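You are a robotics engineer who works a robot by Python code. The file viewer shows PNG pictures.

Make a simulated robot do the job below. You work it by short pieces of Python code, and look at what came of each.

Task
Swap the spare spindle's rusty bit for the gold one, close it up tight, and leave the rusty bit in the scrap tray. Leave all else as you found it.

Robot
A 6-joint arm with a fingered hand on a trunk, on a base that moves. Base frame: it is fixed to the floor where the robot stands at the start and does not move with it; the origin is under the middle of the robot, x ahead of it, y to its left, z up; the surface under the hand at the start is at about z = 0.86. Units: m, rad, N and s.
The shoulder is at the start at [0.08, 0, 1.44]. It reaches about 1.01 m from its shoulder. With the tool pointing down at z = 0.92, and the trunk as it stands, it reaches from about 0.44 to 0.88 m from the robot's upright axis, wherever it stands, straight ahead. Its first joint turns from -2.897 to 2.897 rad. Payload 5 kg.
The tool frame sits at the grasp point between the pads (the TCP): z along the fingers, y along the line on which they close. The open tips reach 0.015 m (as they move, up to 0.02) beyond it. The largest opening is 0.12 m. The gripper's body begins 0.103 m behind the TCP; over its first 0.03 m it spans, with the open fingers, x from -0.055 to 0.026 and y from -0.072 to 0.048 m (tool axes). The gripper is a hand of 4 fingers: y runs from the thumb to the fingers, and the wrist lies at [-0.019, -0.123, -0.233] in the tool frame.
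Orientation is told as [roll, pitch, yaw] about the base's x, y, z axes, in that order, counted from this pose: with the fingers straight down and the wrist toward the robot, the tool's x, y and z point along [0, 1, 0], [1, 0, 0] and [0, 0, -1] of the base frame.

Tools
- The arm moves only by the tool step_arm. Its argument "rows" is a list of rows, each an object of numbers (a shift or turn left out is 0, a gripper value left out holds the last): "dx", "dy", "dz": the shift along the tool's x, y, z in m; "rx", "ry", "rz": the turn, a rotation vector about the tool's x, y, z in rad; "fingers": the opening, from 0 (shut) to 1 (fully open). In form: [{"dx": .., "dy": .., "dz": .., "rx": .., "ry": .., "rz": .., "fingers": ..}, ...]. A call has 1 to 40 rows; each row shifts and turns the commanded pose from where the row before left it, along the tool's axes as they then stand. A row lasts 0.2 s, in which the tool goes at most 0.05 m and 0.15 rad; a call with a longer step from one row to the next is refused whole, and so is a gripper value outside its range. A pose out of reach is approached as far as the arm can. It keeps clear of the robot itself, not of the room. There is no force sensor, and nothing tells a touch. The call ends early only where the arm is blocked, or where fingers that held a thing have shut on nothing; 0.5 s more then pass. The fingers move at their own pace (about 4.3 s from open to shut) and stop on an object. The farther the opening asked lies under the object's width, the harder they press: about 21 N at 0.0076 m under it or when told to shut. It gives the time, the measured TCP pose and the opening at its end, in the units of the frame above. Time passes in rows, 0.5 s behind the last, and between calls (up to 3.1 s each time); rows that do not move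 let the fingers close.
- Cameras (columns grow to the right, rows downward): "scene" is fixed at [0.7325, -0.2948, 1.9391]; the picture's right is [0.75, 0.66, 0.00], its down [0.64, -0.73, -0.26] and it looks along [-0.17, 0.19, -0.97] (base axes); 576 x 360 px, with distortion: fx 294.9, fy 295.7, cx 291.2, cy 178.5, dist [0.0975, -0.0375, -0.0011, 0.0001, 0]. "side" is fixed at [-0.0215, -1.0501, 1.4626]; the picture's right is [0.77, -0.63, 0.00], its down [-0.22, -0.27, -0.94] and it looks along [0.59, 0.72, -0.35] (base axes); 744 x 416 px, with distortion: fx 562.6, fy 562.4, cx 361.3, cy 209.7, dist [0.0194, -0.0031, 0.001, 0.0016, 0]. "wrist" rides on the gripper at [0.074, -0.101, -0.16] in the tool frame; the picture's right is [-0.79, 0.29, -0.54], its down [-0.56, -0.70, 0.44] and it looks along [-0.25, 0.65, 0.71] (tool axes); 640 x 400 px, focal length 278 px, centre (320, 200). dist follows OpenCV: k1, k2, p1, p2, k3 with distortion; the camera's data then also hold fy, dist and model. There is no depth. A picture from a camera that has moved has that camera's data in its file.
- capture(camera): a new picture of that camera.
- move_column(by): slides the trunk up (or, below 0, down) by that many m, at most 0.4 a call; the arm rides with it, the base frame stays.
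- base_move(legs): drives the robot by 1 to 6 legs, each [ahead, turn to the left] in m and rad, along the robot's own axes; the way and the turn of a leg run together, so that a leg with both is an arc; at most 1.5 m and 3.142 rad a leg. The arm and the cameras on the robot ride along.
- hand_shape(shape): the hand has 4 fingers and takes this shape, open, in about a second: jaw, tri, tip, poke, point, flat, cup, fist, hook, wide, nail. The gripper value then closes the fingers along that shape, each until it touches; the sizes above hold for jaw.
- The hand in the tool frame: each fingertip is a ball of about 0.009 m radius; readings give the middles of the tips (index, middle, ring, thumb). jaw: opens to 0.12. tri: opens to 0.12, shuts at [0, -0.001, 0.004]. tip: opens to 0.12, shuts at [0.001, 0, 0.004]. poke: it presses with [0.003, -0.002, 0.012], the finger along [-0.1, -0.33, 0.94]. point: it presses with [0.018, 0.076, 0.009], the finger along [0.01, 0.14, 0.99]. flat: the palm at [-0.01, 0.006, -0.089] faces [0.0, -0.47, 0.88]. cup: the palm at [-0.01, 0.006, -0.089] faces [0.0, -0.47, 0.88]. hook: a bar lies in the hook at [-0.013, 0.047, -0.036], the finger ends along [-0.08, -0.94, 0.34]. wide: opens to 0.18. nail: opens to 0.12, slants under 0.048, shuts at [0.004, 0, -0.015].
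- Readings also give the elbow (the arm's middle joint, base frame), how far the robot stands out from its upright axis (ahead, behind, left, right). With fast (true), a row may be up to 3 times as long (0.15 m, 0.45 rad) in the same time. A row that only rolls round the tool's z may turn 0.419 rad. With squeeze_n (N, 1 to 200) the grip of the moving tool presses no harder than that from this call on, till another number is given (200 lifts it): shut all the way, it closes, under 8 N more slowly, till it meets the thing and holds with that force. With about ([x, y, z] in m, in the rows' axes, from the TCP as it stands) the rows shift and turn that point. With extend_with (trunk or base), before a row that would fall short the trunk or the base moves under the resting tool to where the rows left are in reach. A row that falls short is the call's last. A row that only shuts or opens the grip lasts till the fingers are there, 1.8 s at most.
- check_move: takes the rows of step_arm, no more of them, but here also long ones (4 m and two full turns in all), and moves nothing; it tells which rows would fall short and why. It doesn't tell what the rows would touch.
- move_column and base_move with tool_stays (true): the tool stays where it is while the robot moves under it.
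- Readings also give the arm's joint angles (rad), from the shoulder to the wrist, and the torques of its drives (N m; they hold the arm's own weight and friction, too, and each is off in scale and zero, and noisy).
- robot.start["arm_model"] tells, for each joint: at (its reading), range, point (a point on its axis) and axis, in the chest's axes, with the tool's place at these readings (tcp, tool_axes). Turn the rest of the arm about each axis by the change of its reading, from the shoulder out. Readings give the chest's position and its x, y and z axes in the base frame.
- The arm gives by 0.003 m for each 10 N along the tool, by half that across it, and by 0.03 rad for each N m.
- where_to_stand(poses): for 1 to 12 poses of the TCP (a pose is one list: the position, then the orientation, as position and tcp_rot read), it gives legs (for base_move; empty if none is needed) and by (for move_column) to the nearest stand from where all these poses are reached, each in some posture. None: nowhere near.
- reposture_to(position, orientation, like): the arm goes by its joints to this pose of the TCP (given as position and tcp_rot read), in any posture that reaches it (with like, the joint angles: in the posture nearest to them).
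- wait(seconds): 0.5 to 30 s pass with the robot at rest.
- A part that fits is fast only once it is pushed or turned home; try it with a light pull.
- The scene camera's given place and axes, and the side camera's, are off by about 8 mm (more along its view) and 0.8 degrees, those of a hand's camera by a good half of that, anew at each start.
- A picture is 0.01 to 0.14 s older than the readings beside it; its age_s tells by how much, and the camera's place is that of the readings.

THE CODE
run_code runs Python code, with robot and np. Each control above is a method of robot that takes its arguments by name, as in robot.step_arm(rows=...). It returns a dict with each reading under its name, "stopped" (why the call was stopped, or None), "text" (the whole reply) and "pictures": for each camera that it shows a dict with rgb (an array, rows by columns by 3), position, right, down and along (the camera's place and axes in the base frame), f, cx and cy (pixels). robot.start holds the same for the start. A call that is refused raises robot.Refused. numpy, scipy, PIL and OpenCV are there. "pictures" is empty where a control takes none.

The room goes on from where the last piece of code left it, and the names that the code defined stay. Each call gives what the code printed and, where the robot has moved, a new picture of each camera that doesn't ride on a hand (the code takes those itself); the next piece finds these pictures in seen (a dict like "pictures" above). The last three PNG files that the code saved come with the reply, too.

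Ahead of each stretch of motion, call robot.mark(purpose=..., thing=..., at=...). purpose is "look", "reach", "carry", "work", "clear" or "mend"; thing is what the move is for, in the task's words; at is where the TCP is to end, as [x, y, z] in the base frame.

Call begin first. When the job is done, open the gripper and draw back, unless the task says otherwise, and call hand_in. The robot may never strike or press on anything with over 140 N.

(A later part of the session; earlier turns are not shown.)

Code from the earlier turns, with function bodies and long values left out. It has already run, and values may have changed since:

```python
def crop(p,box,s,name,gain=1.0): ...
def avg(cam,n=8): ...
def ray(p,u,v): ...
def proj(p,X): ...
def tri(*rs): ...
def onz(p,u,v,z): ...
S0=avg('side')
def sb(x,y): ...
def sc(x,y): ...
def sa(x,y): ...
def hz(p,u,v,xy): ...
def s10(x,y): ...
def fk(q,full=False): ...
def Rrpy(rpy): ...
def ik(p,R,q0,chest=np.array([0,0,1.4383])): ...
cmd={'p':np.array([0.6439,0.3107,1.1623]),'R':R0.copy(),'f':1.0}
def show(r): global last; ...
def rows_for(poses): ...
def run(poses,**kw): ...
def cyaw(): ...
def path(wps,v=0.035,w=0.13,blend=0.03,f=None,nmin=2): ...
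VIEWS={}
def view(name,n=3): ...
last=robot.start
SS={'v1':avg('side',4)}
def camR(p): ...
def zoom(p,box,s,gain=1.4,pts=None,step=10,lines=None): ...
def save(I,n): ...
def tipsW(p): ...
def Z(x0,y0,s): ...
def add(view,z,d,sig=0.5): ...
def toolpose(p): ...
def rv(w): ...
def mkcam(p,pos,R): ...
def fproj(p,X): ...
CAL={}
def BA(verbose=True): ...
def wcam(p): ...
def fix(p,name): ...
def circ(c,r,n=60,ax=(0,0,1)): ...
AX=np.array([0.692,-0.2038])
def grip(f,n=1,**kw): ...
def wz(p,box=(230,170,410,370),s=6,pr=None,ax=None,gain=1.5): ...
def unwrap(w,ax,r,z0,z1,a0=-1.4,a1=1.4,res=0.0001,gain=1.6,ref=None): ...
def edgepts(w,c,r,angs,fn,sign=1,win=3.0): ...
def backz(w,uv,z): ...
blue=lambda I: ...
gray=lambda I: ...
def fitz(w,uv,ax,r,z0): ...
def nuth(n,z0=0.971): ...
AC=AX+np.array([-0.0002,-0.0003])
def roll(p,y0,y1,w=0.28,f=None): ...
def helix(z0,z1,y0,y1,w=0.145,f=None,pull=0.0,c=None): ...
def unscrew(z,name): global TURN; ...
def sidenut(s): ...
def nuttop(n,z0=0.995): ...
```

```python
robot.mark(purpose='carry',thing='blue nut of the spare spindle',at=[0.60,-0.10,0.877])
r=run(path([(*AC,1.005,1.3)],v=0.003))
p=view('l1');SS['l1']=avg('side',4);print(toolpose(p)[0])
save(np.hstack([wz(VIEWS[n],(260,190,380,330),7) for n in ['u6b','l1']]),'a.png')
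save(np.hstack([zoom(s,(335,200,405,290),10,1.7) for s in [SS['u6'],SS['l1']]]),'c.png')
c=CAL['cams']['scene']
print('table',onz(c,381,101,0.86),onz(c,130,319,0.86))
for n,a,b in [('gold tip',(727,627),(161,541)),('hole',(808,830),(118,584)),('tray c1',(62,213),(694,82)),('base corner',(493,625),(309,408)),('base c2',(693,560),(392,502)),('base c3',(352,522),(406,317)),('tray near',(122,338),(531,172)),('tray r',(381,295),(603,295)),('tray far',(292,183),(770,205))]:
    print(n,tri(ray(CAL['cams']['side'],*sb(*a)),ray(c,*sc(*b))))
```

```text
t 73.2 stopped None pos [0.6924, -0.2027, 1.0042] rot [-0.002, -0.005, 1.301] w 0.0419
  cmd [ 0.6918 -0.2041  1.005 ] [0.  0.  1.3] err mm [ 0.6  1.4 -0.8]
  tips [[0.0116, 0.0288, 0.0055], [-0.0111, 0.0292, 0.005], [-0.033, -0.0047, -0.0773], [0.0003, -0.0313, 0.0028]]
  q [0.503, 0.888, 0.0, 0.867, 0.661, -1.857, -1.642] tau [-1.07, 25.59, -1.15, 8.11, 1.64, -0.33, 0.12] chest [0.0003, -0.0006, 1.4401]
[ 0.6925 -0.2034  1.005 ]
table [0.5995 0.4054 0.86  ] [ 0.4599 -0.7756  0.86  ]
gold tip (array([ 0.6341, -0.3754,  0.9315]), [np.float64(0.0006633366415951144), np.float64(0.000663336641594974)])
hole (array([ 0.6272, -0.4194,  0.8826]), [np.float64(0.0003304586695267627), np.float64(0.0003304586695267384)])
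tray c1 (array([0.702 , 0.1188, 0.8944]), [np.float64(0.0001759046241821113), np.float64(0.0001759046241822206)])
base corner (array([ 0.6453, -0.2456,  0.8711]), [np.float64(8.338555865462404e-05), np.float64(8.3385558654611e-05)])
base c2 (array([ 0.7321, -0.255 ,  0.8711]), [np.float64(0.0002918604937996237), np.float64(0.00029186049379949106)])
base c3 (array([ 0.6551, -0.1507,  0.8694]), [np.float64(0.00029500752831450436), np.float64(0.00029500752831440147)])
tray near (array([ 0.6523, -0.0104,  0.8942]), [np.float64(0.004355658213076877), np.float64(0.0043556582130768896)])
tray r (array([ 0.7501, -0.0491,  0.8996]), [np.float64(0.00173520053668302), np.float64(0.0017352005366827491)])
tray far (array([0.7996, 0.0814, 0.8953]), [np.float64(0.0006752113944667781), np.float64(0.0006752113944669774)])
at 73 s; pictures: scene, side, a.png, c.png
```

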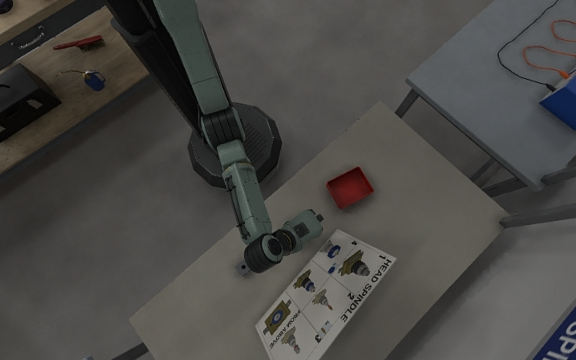

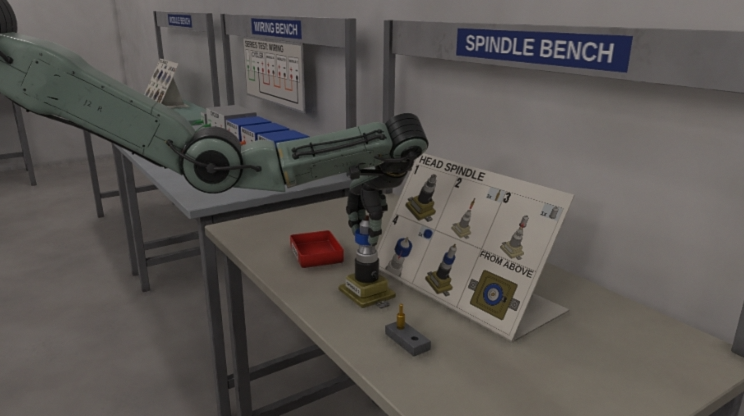

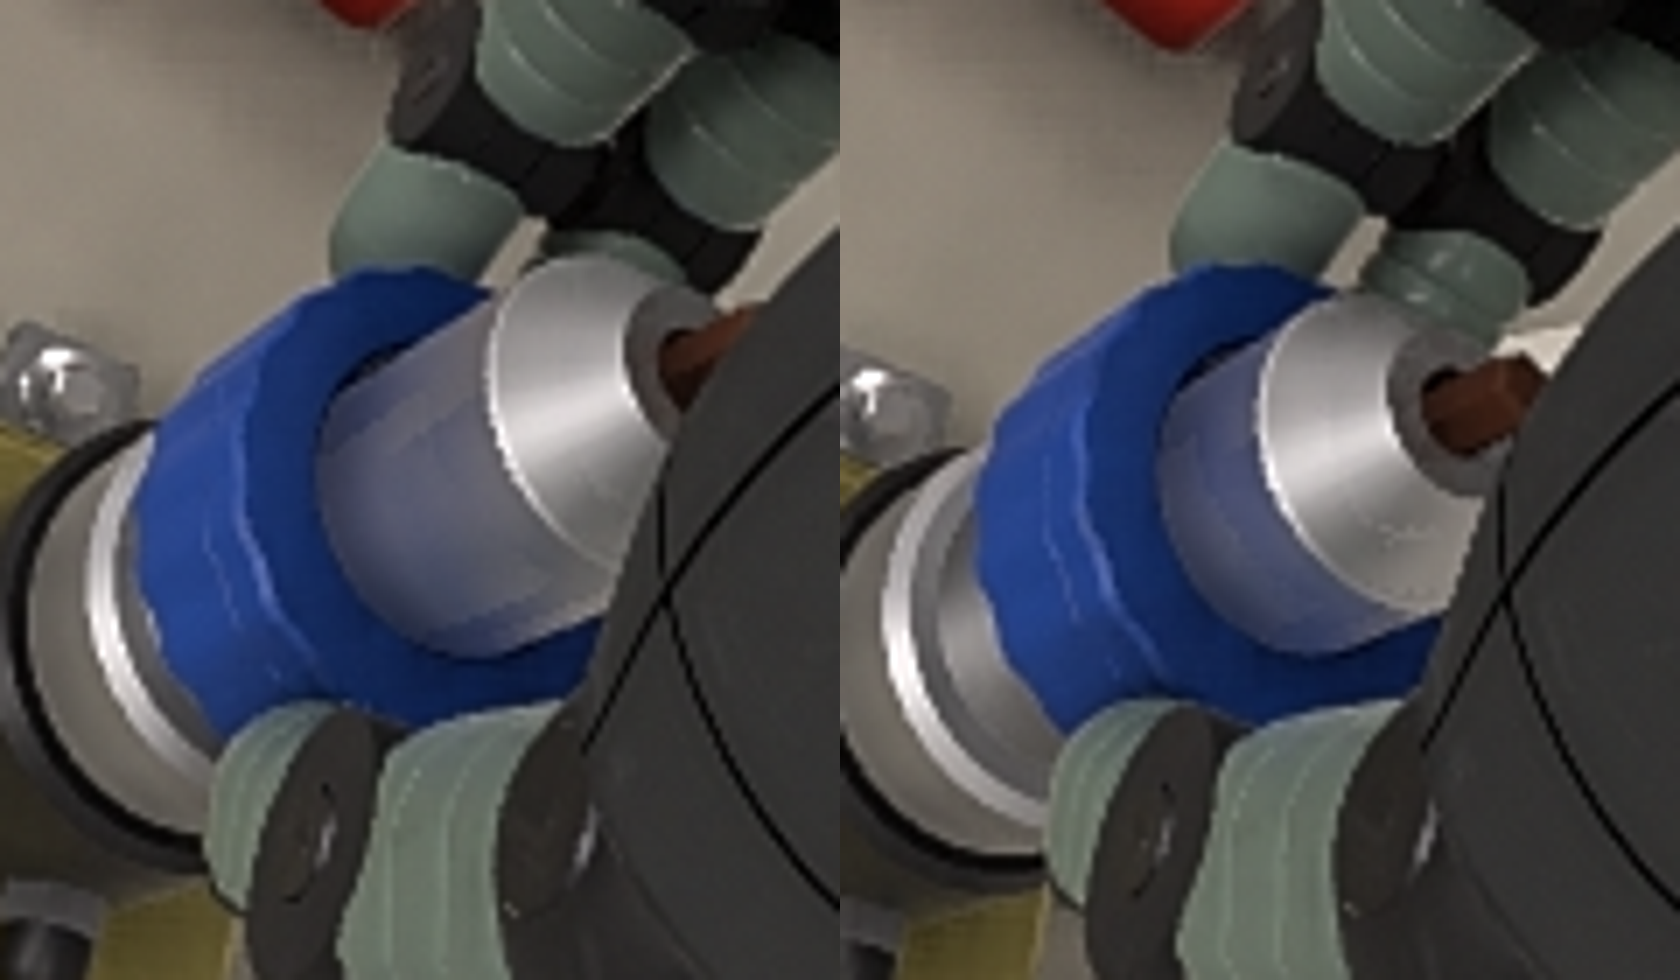

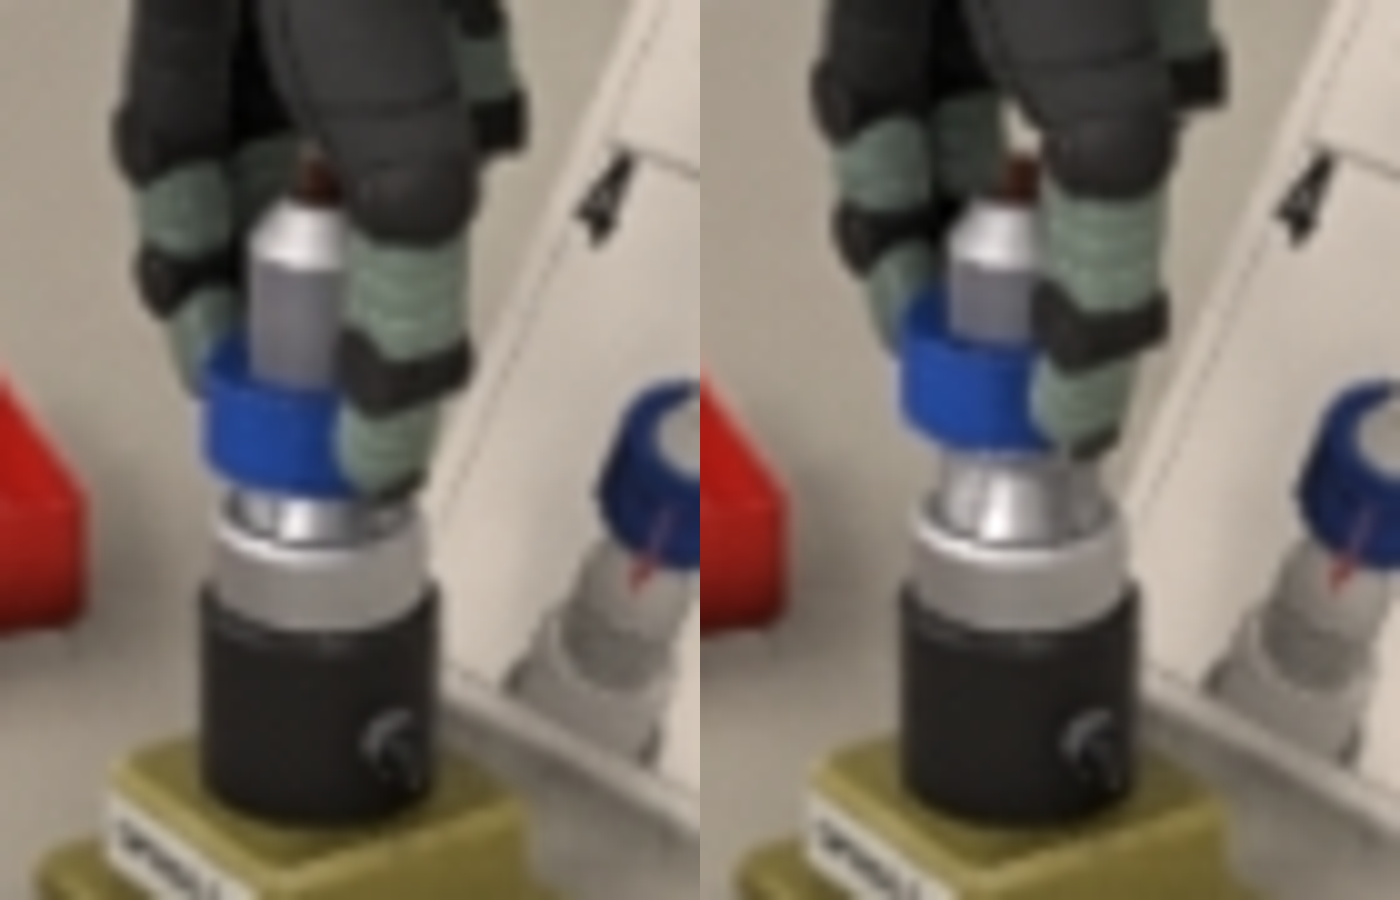

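```python
NUTP=np.array([0.605,-0.095])
ps=path([(*AC,1.04,1.25)],v=0.008)
sav=dict(cmd);cmd['p'],cmd['R']=ps[-1][0],ps[-1][1]
ps+=path([(*AC,1.095,1.05),(*NUTP,1.06,0.6),(*NUTP,0.889,0.3)],v=0.028,blend=0.022)
cmd.update(sav)
ck=robot.check_move(rows=rows_for(ps)[0])['text'];print(len(ps),ck)
if 'every row' in ck:
    r=run(ps)
    p=view('n1');SS['n1']=avg('side',4);print(toolpose(p)[0])
    save(zoom(p,(0,0,640,400),2),'a.png')
    save(zoom(SS['n1'],(260,190,440,370),6,1.7),'b.png')
```

```text
20 every row is in reach
fingertips at the last pose, as now bent (base frame): [[0.629, -0.076, 0.884], [0.636, -0.097, 0.884], [0.61, -0.128, 0.966], [0.575, -0.104, 0.886]]
t 77.6 stopped None pos [0.6051, -0.0945, 0.8891] rot [-0.001, 0.002, 0.3] w 0.0417
  cmd [ 0.605 -0.095  0.889] [0.  0.  0.3] err mm [0.1 0.5 0.1]
  tips [[0.0118, 0.0307, 0.004], [-0.0108, 0.0292, 0.0037], [-0.033, -0.0047, -0.0773], [0.0003, -0.0313, 0.0028]]
  q [0.347, 0.168, 0.0, 1.744, 0.377, -1.384, -0.616] tau [-0.59, 13.6, -0.43, 10.33, 0.99, 1.17, 0.13] chest [0.0003, -0.0004, 1.4401]
[ 0.6046 -0.0957  0.8882]
at 78 s; pictures: scene, side, a.png, b.png
```

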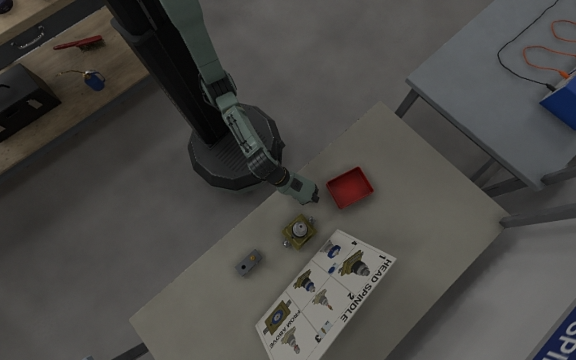

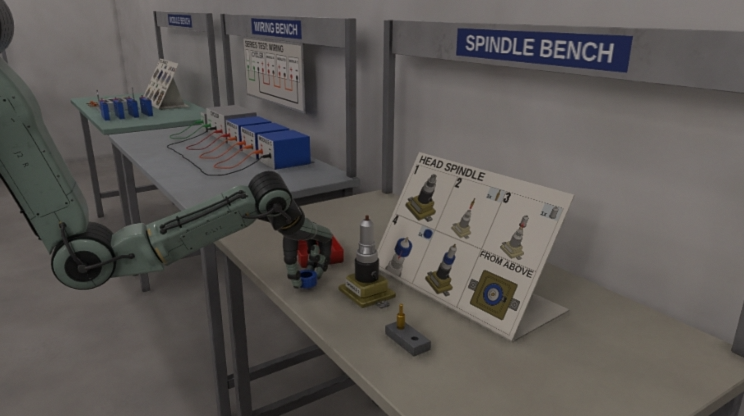

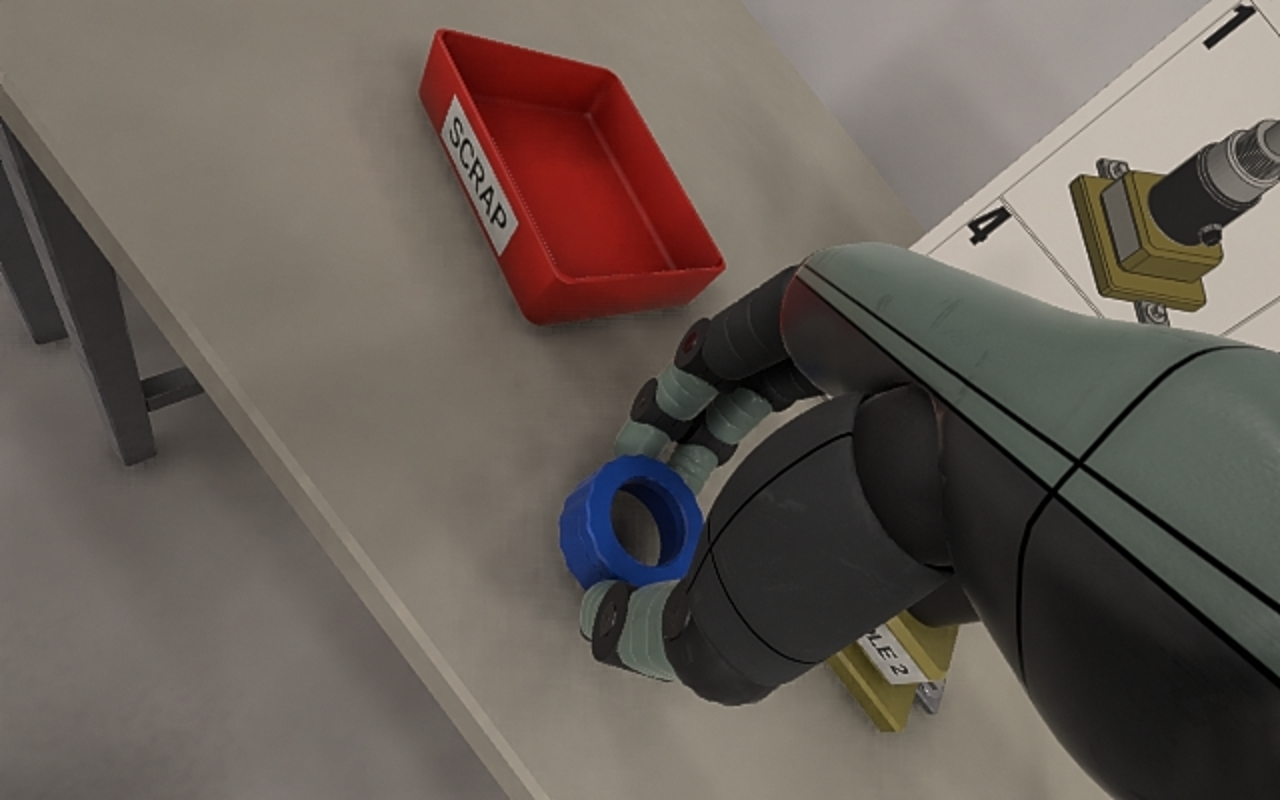

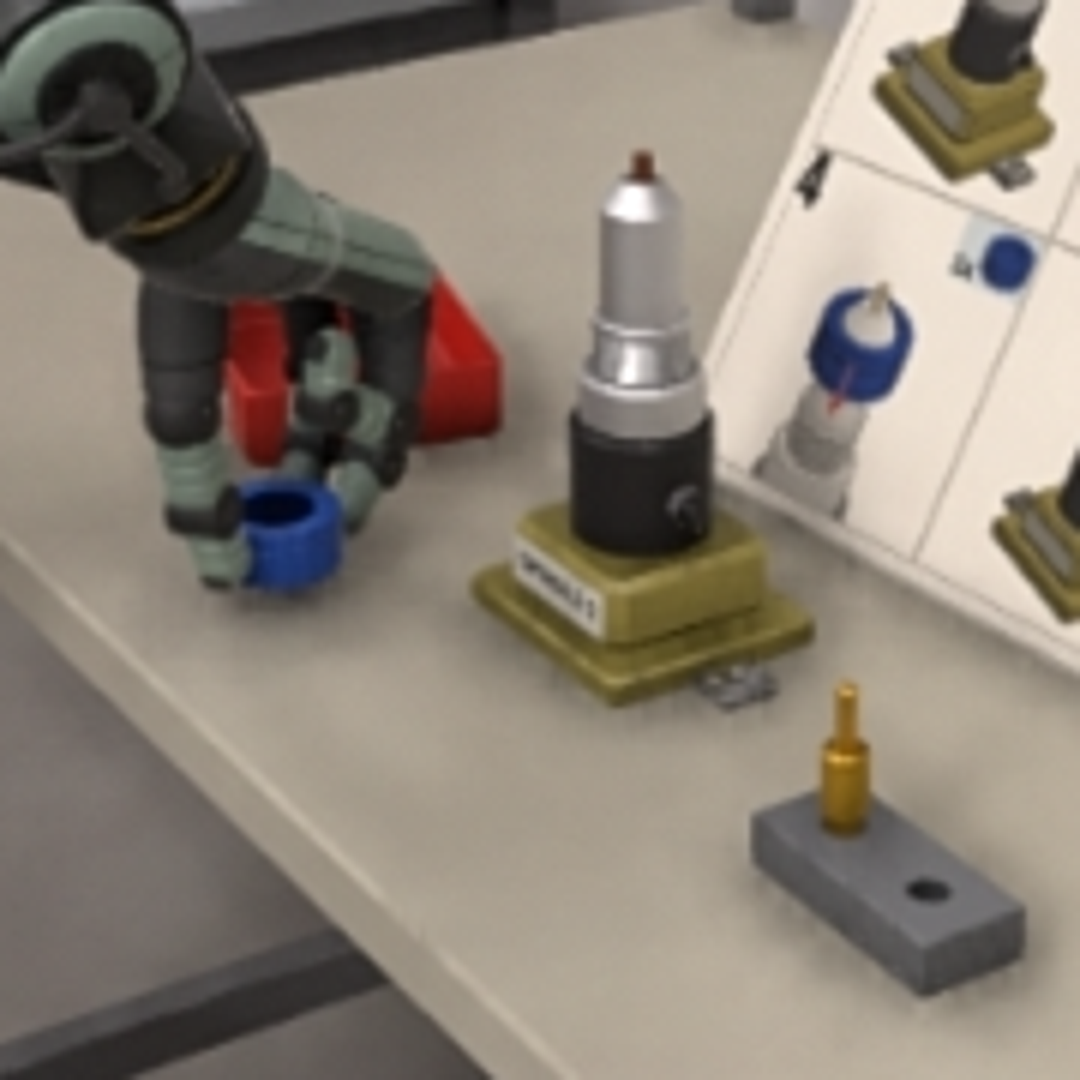

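```python
w=wcam(VIEWS['n1']);sd=fix(SS['n1'],'side');z2=Z(0,0,2)
print('tray bottom',tri(ray(w,*z2(535,323)),ray(sd,*sb(137,404))))
print('tray bottom r',tri(ray(w,*z2(686,304)),ray(sd,*sb(378,372))))
print('base bottom',tri(ray(w,*z2(888,731)),ray(sd,*Z(260,190,6)(615,703))))
print('tab',tri(ray(w,*z2(931,714)),ray(sd,*Z(260,190,6)(729,709))))
print('tab2',tri(ray(CAL['cams']['v2'],*Z(165,180,6)(87,1077)),ray(CAL['cams']['v1'],*Z(240,175,8)(107,772)),ray(CAL['cams']['v0t'],*Z(320,280,6)(620,626))))
t,R=toolpose(VIEWS['n1'])
save(zoom(w,(265,210,365,310),10,2.0,lines=[fproj(w,circ(t+R@[0,0,z],r)) for z,r in [(-0.006,0.0243),(-0.006,0.0155),(0.017,0.0243)]]),'a.png')
save(zoom(sd,(345,208,389,278),16,1.6,lines=[fproj(sd,circ([*AX,z],r)) for z,r in [(1.0366,0.0078),(1.027,0.0147),(0.985,0.017),(0.966,0.023)]]),'b.png')
```

```text
tray bottom (array([ 0.6538, -0.0087,  0.8643]), [np.float64(0.0007256023426524839), np.float64(0.0007256023426526335)])
tray bottom r (array([ 0.7481, -0.0455,  0.8634]), [np.float64(0.0012102060170904338), np.float64(0.0012102060170906636)])
base bottom (array([ 0.6434, -0.2482,  0.8651]), [np.float64(0.0007995594281140441), np.float64(0.0007995594281140617)])
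tab (array([ 0.6729, -0.2746,  0.8632]), [np.float64(0.001360176993108425), np.float64(0.0013601769931082907)])
tab2 (array([ 0.7113, -0.1341,  0.8621]), [np.float64(2.490905403069726e-05), np.float64(0.0006087970891595935), np.float64(0.0005847071110972825)])
at 78 s; pictures: a.png, b.png
```

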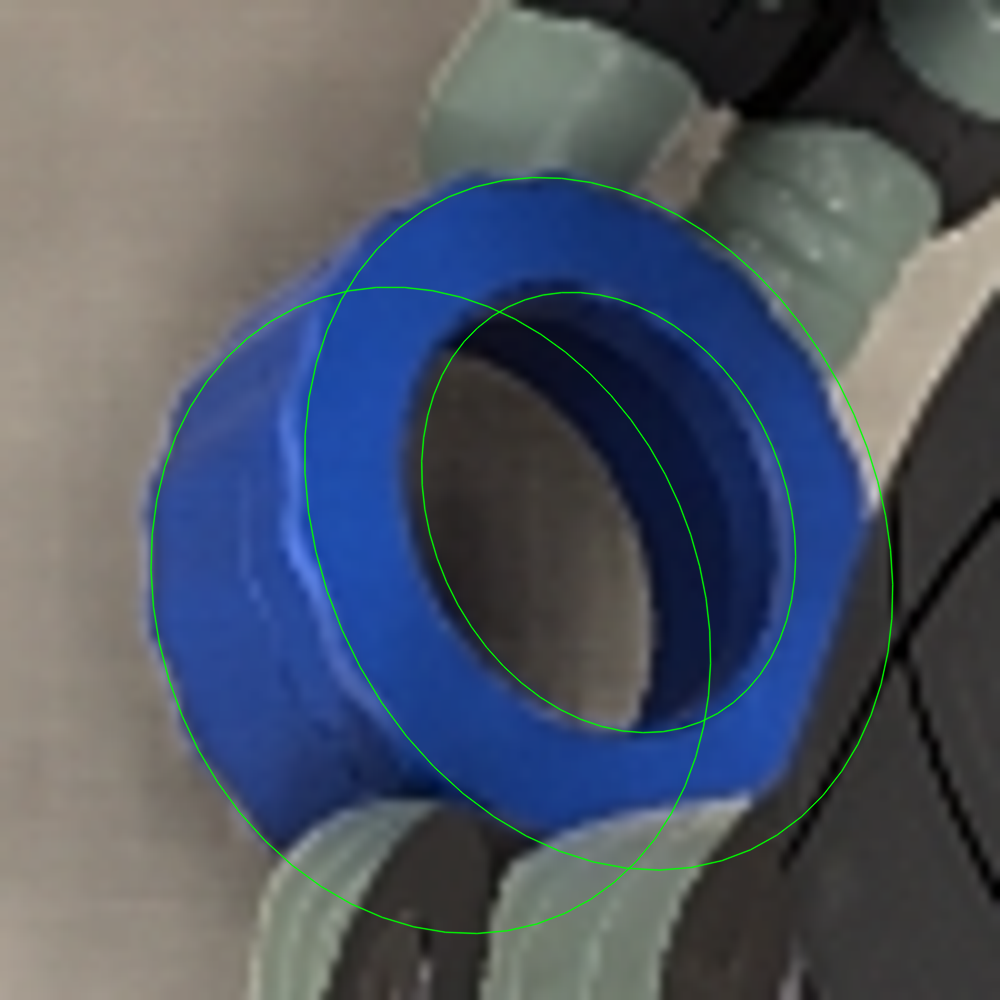

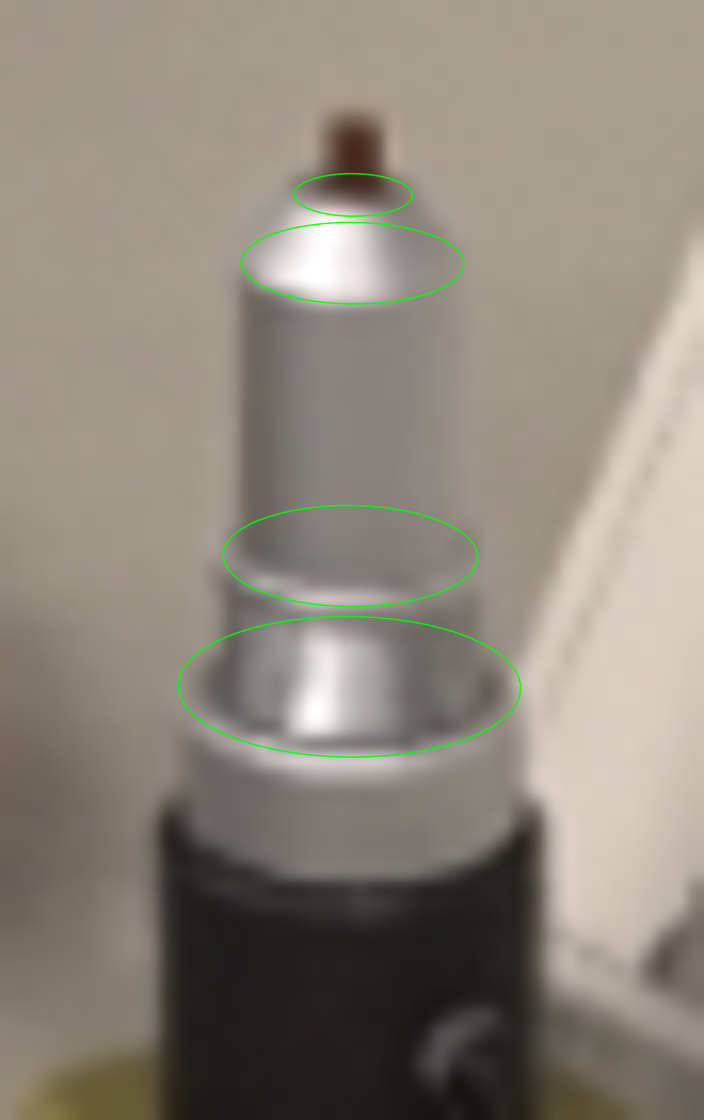

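```python
r=run(path([(*NUTP,0.8787,0.3)],v=0.004))
p=view('n2');SS['n2']=avg('side',4);print(toolpose(p)[0])
save(np.hstack([wz(VIEWS[n],(260,190,380,330),7) for n in ['n1','n2']]),'a.png')
```

```text
t 78.7 stopped None pos [0.6046, -0.0955, 0.8779] rot [-0.001, 0.0, 0.302] w 0.0417
  cmd [ 0.605  -0.095   0.8787] [0.  0.  0.3] err mm [-0.4 -0.5 -0.8]
  tips [[0.0118, 0.0307, 0.004], [-0.0108, 0.0292, 0.0037], [-0.033, -0.0047, -0.0773], [0.0003, -0.0313, 0.0028]]
  q [0.347, 0.164, 0.0, 1.719, 0.379, -1.358, -0.627] tau [0.21, 13.05, -1.23, 9.91, 1.04, 1.18, 0.13] chest [0.0003, -0.0004, 1.4401]
[ 0.605  -0.0953  0.8791]
at 79 s; pictures: scene, side, a.png
```

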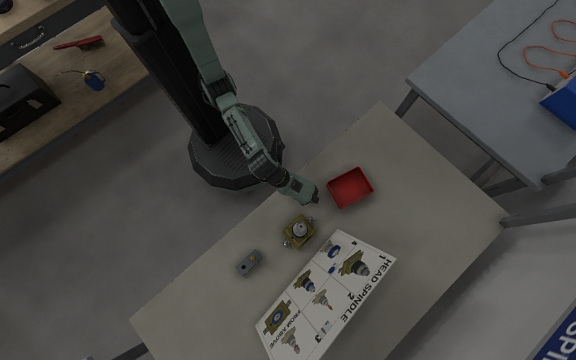

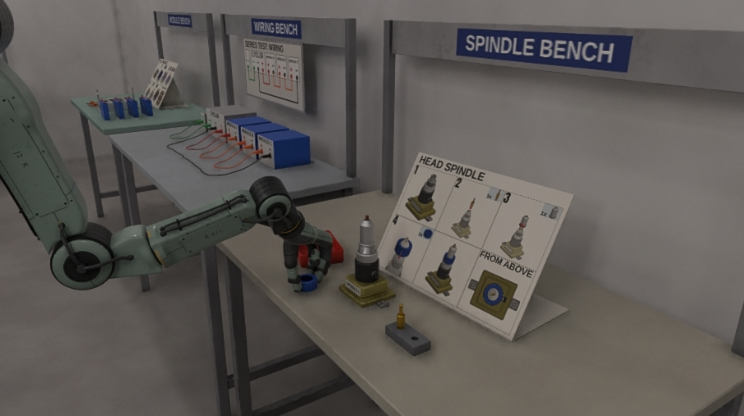

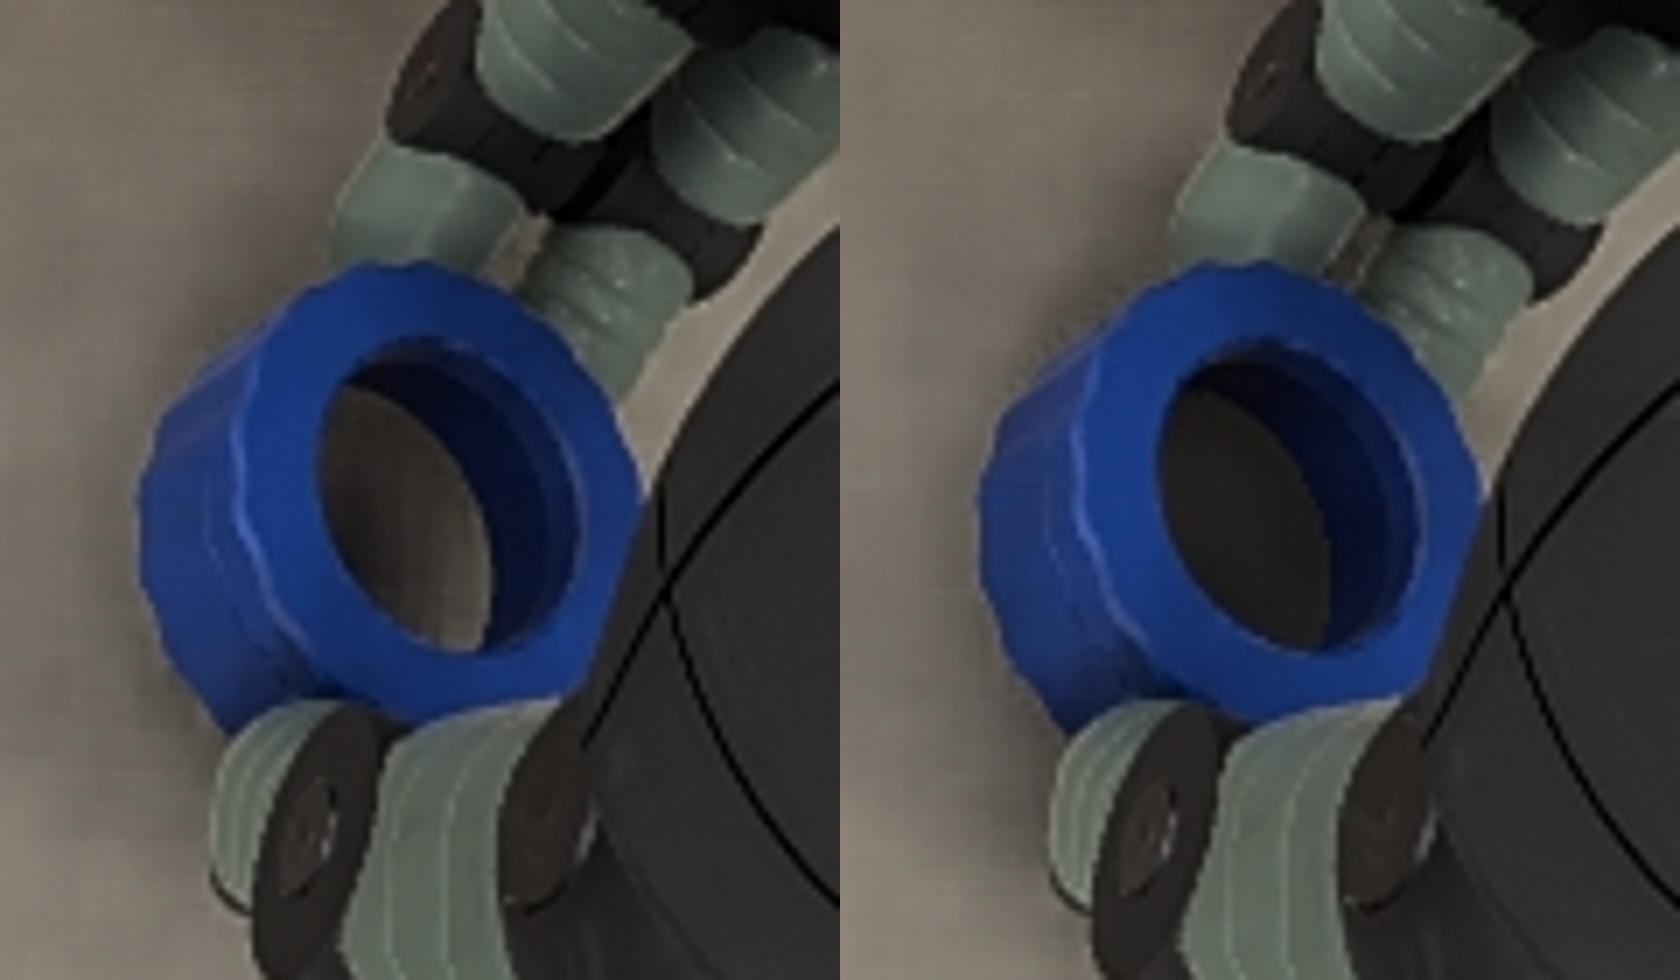

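```python
def chain(*fs):
    sav=dict(cmd);out=[]
    for f in fs:
        ps=f();out+=ps;cmd['p'],cmd['R']=np.array(ps[-1][0]),ps[-1][1]
    cmd.update(sav);return out
def safe(ps,**kw):
    ck=robot.check_move(rows=rows_for(ps)[0])['text']
    if 'every row' not in ck: raise Exception(ck)
    return run(ps,**kw)
def snap(n):
    p=view(n);SS[n]=avg('side',4);print('  camtcp',toolpose(p)[0],'fk',fk(last['joint angles'])[0]+last['chest position']);return p
r=run([(np.r_[NUTP,0.8772],cmd['R'],None)])
robot.mark(purpose='clear',thing='blue nut of the spare spindle',at=[0.605,-0.095,0.8772])
r=grip(0.52);snap('n3')
robot.mark(purpose='reach',thing='silver nose of the spare spindle',at=[*map(float,AX),1.018])
Y=-0.3
ps=chain(lambda:path([(*NUTP,0.96,0.2),(0.615,-0.11,1.085,0.0),(*AX,1.085,Y),(*AX,1.018,Y)],v=0.03,blend=0.025))
ps=[(a,b,0.44 if k>4 else None) for k,(a,b,c) in enumerate(ps)]
r=safe(ps);p=snap('s1')
nprof=[(1.0458,0.0035),(1.0366,0.0078),(1.027,0.0147),(0.985,0.017),(0.966,0.023),(0.9469,0.026)]
save(wz(p,(240,190,380,330),8,nprof),'a.png')
s=fix(SS['s1'],'side');save(zoom(s,(280,170,420,310),7,1.7,pts=fproj(s,tipsW(p))),'b.png')
```

```text
t 79.2 stopped None pos [0.6051, -0.095, 0.8778] rot [-0.002, 0.0, 0.302] w 0.0417
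  cmd [ 0.605  -0.095   0.8772] [0.  0.  0.3] err mm [0.1 0.  0.6]
  tips [[0.0108, 0.03, 0.0042], [-0.0111, 0.0301, 0.0053], [-0.033, -0.0047, -0.0773], [0.0014, -0.0311, 0.0034]]
  q [0.347, 0.162, 0.0, 1.717, 0.38, -1.354, -0.628] tau [0.07, 12.68, -1.33, 10.32, 1.1, 1.04, 0.05] chest [0.0002, -0.0005, 1.4401]
t 80.6 stopped None pos [0.605, -0.095, 0.8776] rot [-0.001, 0.0, 0.302] w 0.0618
  cmd [ 0.605  -0.095   0.8772] [0.  0.  0.3] err mm [0.  0.  0.4]
  tips [[0.0118, 0.0395, 0.0047], [-0.0107, 0.0404, 0.0045], [-0.0335, -0.0084, -0.0665], [-0.0007, -0.0408, 0.0035]]
  q [0.347, 0.162, 0.0, 1.717, 0.379, -1.354, -0.628] tau [0.65, 13.88, -1.1, 9.88, 1.0, 1.06, 0.1] chest [0.0002, -0.0005, 1.4401]
  camtcp [ 0.6056 -0.0956  0.8764] fk [ 0.6051 -0.0955  0.8778]
t 83.8 stopped None pos [0.6936, -0.2027, 1.0175] rot [-0.002, 0.002, -0.299] w 0.0513
  cmd [ 0.692  -0.2038  1.018 ] [ 0.   0.  -0.3] err mm [ 1.6  1.1 -0.5]
  tips [[0.0118, 0.0347, 0.0042], [-0.0112, 0.0359, 0.0052], [-0.0331, -0.0081, -0.0664], [-0.0002, -0.0362, 0.0026]]
  q [0.361, 0.473, 0.0, 1.686, 0.037, -1.515, -0.052] tau [-0.09, 19.55, -1.02, 9.56, 0.17, 1.45, 0.1] chest [0.0004, -0.0005, 1.4401]
  camtcp [ 0.6932 -0.2032  1.0183] fk [ 0.6938 -0.2034  1.0188]
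at 84 s; pictures: scene, side, a.png, b.png
```

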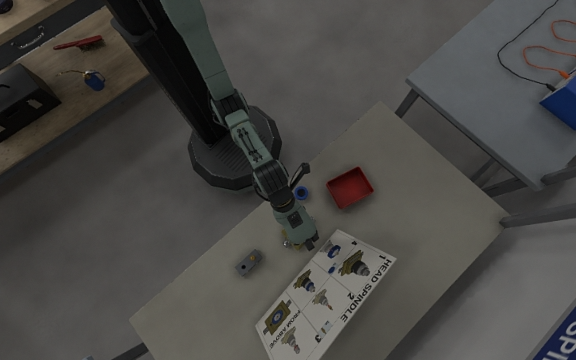

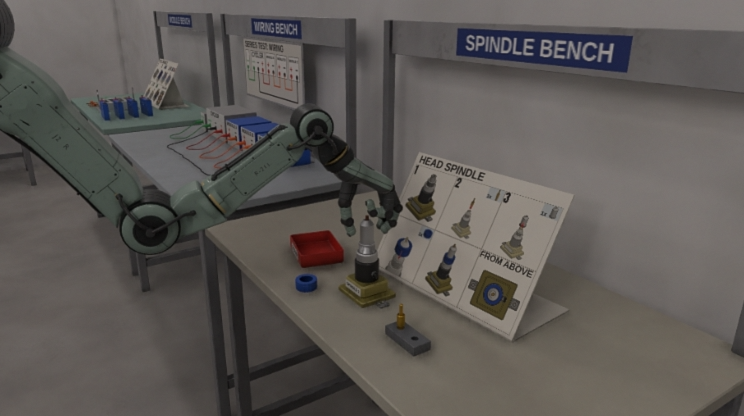

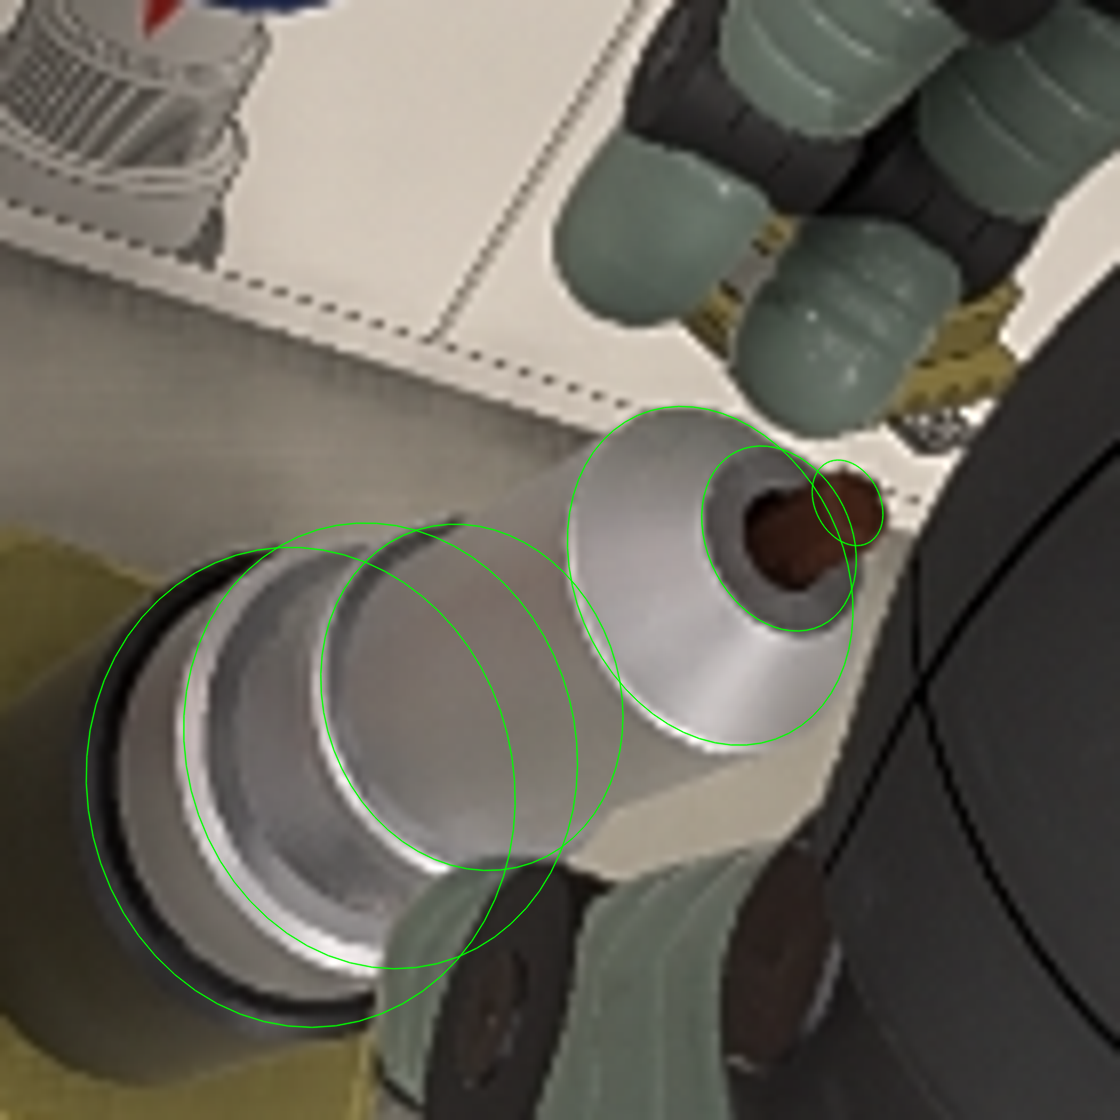

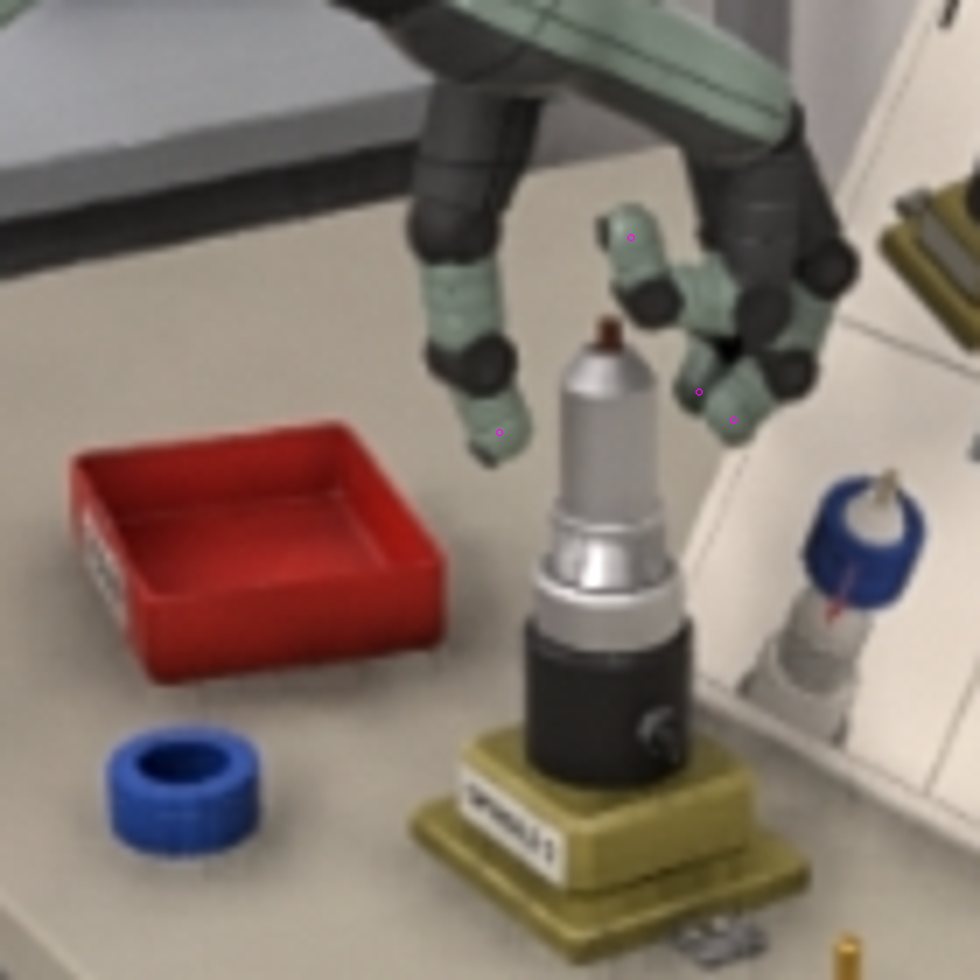

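```python
cmd['p']=cmd['p']+[0.0010,0.0005,0]
P=np.array([0.6915,-0.2037,1.018])
r=run([(P,cmd['R'],0.33),(P,cmd['R'],0.12)],squeeze_n=14);p=snap('s2')
save(wz(p,(240,190,380,330),8,nprof),'a.png')
save(np.hstack([zoom(s,(335,200,405,290),10,1.7) for s in [SS['s1'],SS['s2']]]),'c.png')
```

```text
t 85.5 stopped None pos [0.6917, -0.2029, 1.0174] rot [-0.002, 0.0, -0.299] w 0.021
  cmd [ 0.6915 -0.2037  1.018 ] [ 0.   0.  -0.3] err mm [ 0.2  0.8 -0.6]
  tips [[0.0118, 0.0175, 0.0052], [-0.0116, 0.0188, 0.0053], [-0.033, -0.0082, -0.0724], [-0.0001, -0.0206, 0.0029]]
  q [0.363, 0.468, 0.0, 1.693, 0.038, -1.515, -0.054] tau [-0.16, 19.38, -1.08, 9.3, 0.32, 1.33, 0.12] chest [0.0004, -0.0006, 1.4401]
  camtcp [ 0.6919 -0.2029  1.0163] fk [ 0.6919 -0.204   1.0185]
at 85 s; pictures: scene, side, a.png, c.png
```

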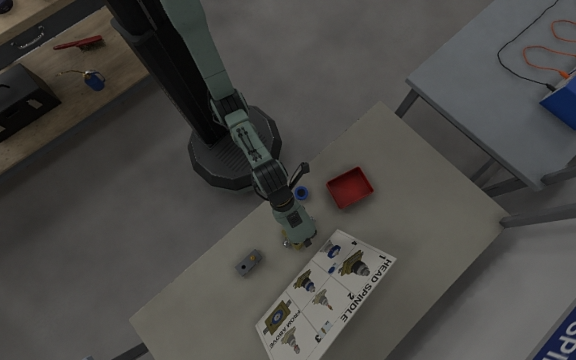

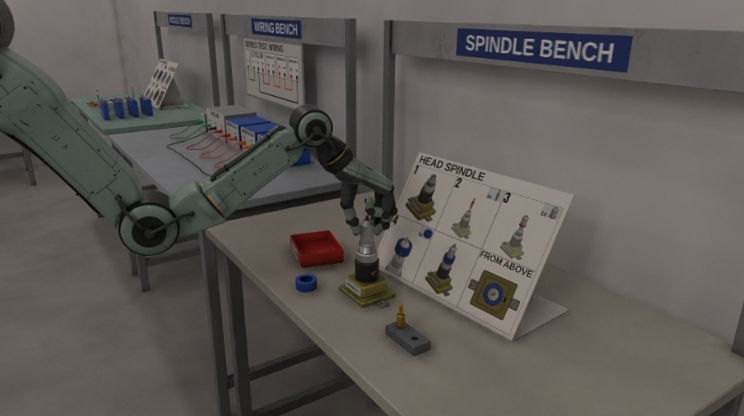

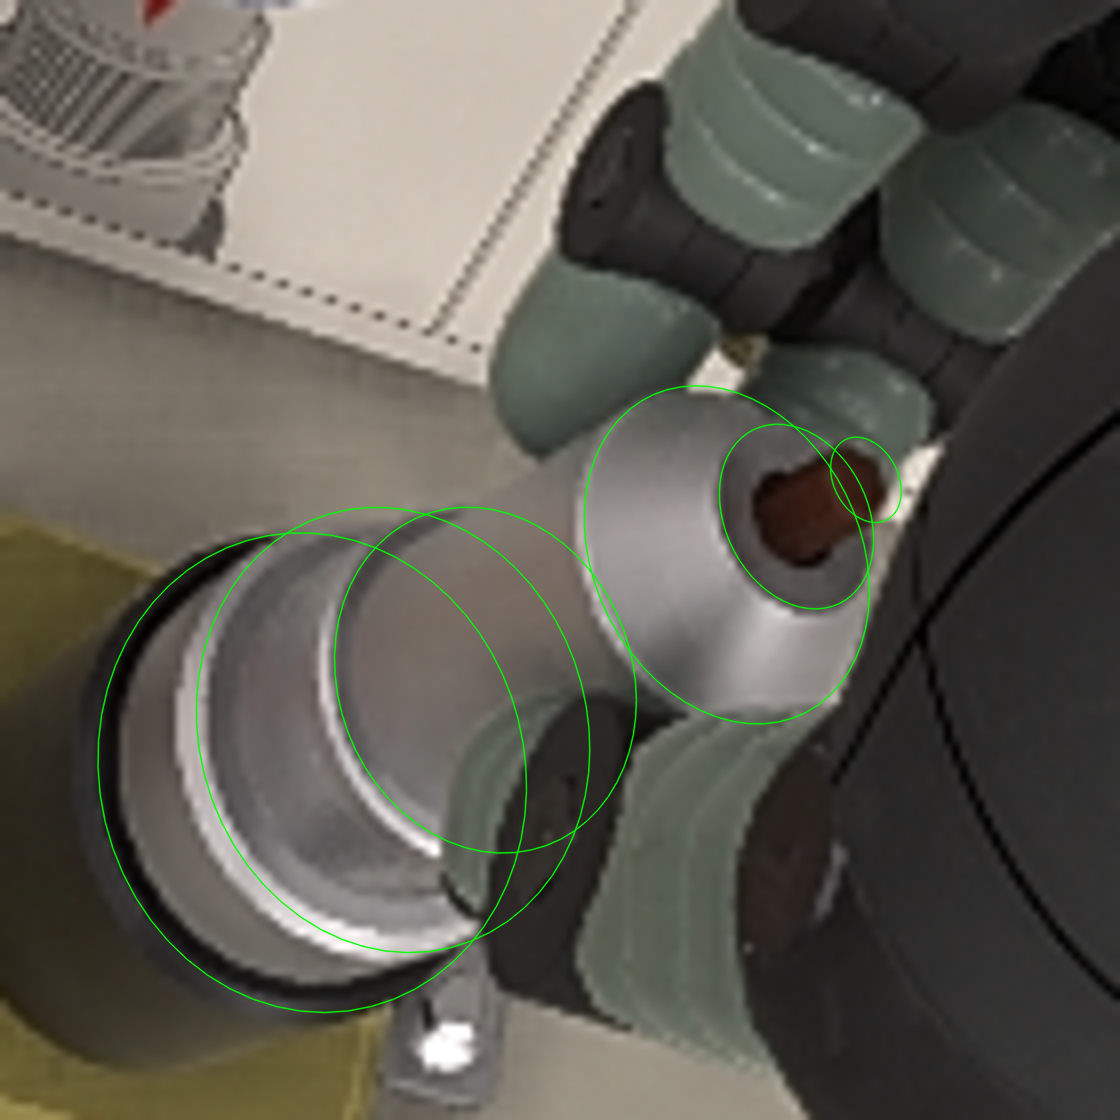

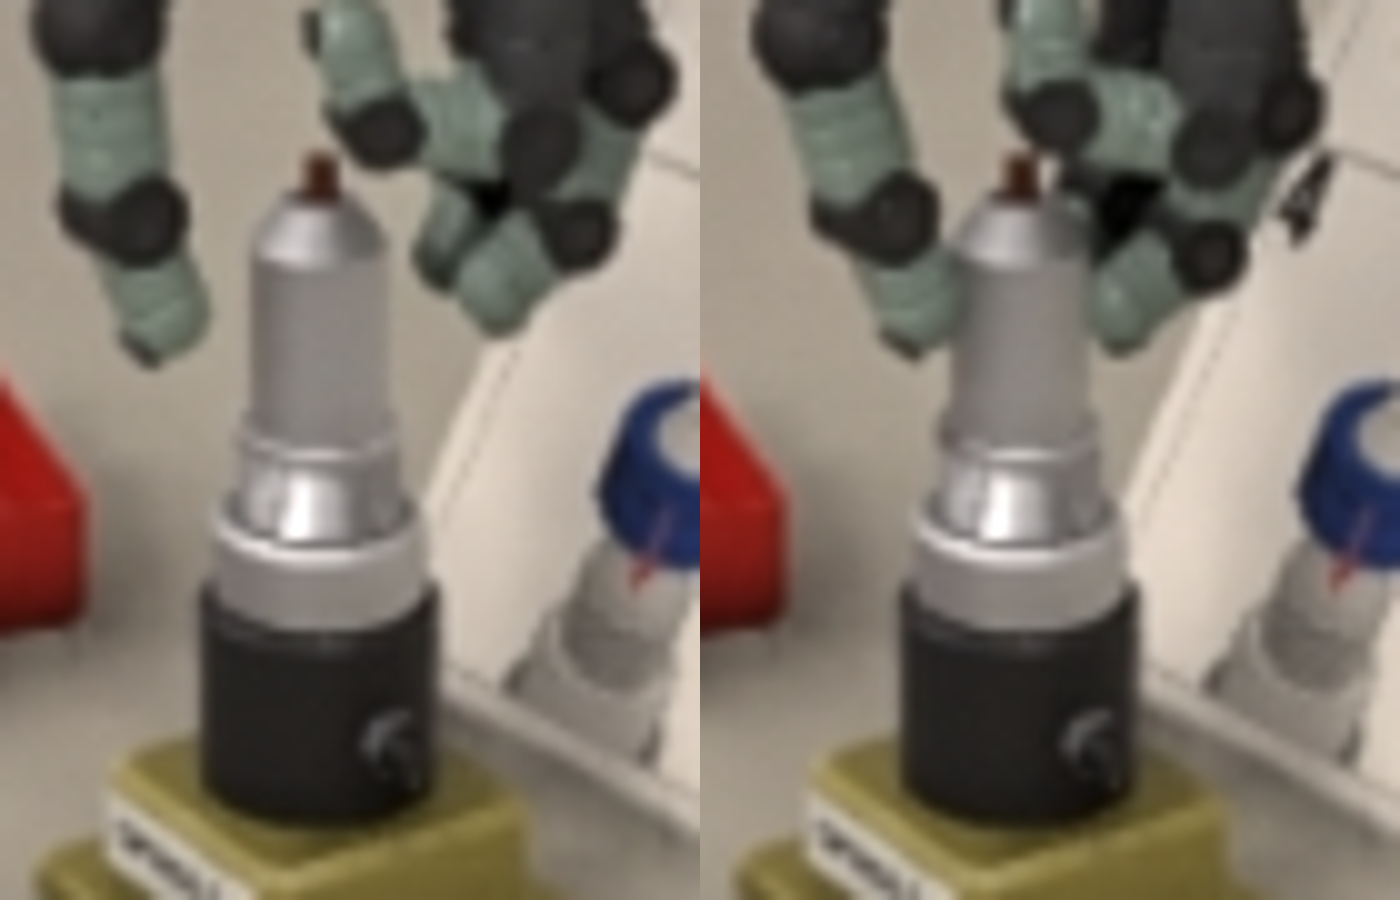

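```python
NOSEP=np.array([0.588,-0.285]);NC=np.array([0.6915,-0.2037])
robot.mark(purpose='carry',thing='silver nose of the spare spindle',at=[0.588,-0.285,0.896])
r=run(path([(*NC,1.043,Y)],v=0.005));p=snap('s3')
save(wz(p,(220,200,370,350),8,nprof[3:]),'a.png')
save(np.hstack([zoom(s,(335,180,405,280),10,1.7) for s in [SS['s2'],SS['s3']]]),'c.png')
```

```text
t 87.2 stopped None pos [0.6903, -0.2044, 1.0434] rot [-0.002, 0.0, -0.299] w 0.021
  cmd [ 0.6915 -0.2037  1.043 ] [ 0.   0.  -0.3] err mm [-1.2 -0.7  0.4]
  tips [[0.0118, 0.0175, 0.0052], [-0.0116, 0.0188, 0.0053], [-0.0333, -0.0064, -0.0778], [-0.0001, -0.0206, 0.0029]]
  q [0.365, 0.497, 0.0, 1.726, 0.038, -1.58, -0.054] tau [0.26, 19.79, -0.82, 9.93, 0.34, 1.29, 0.07] chest [0.0005, -0.0005, 1.4401]
  camtcp [ 0.6896 -0.2048  1.0433] fk [ 0.6905 -0.2048  1.0431]
at 87 s; pictures: scene, side, a.png, c.png
```

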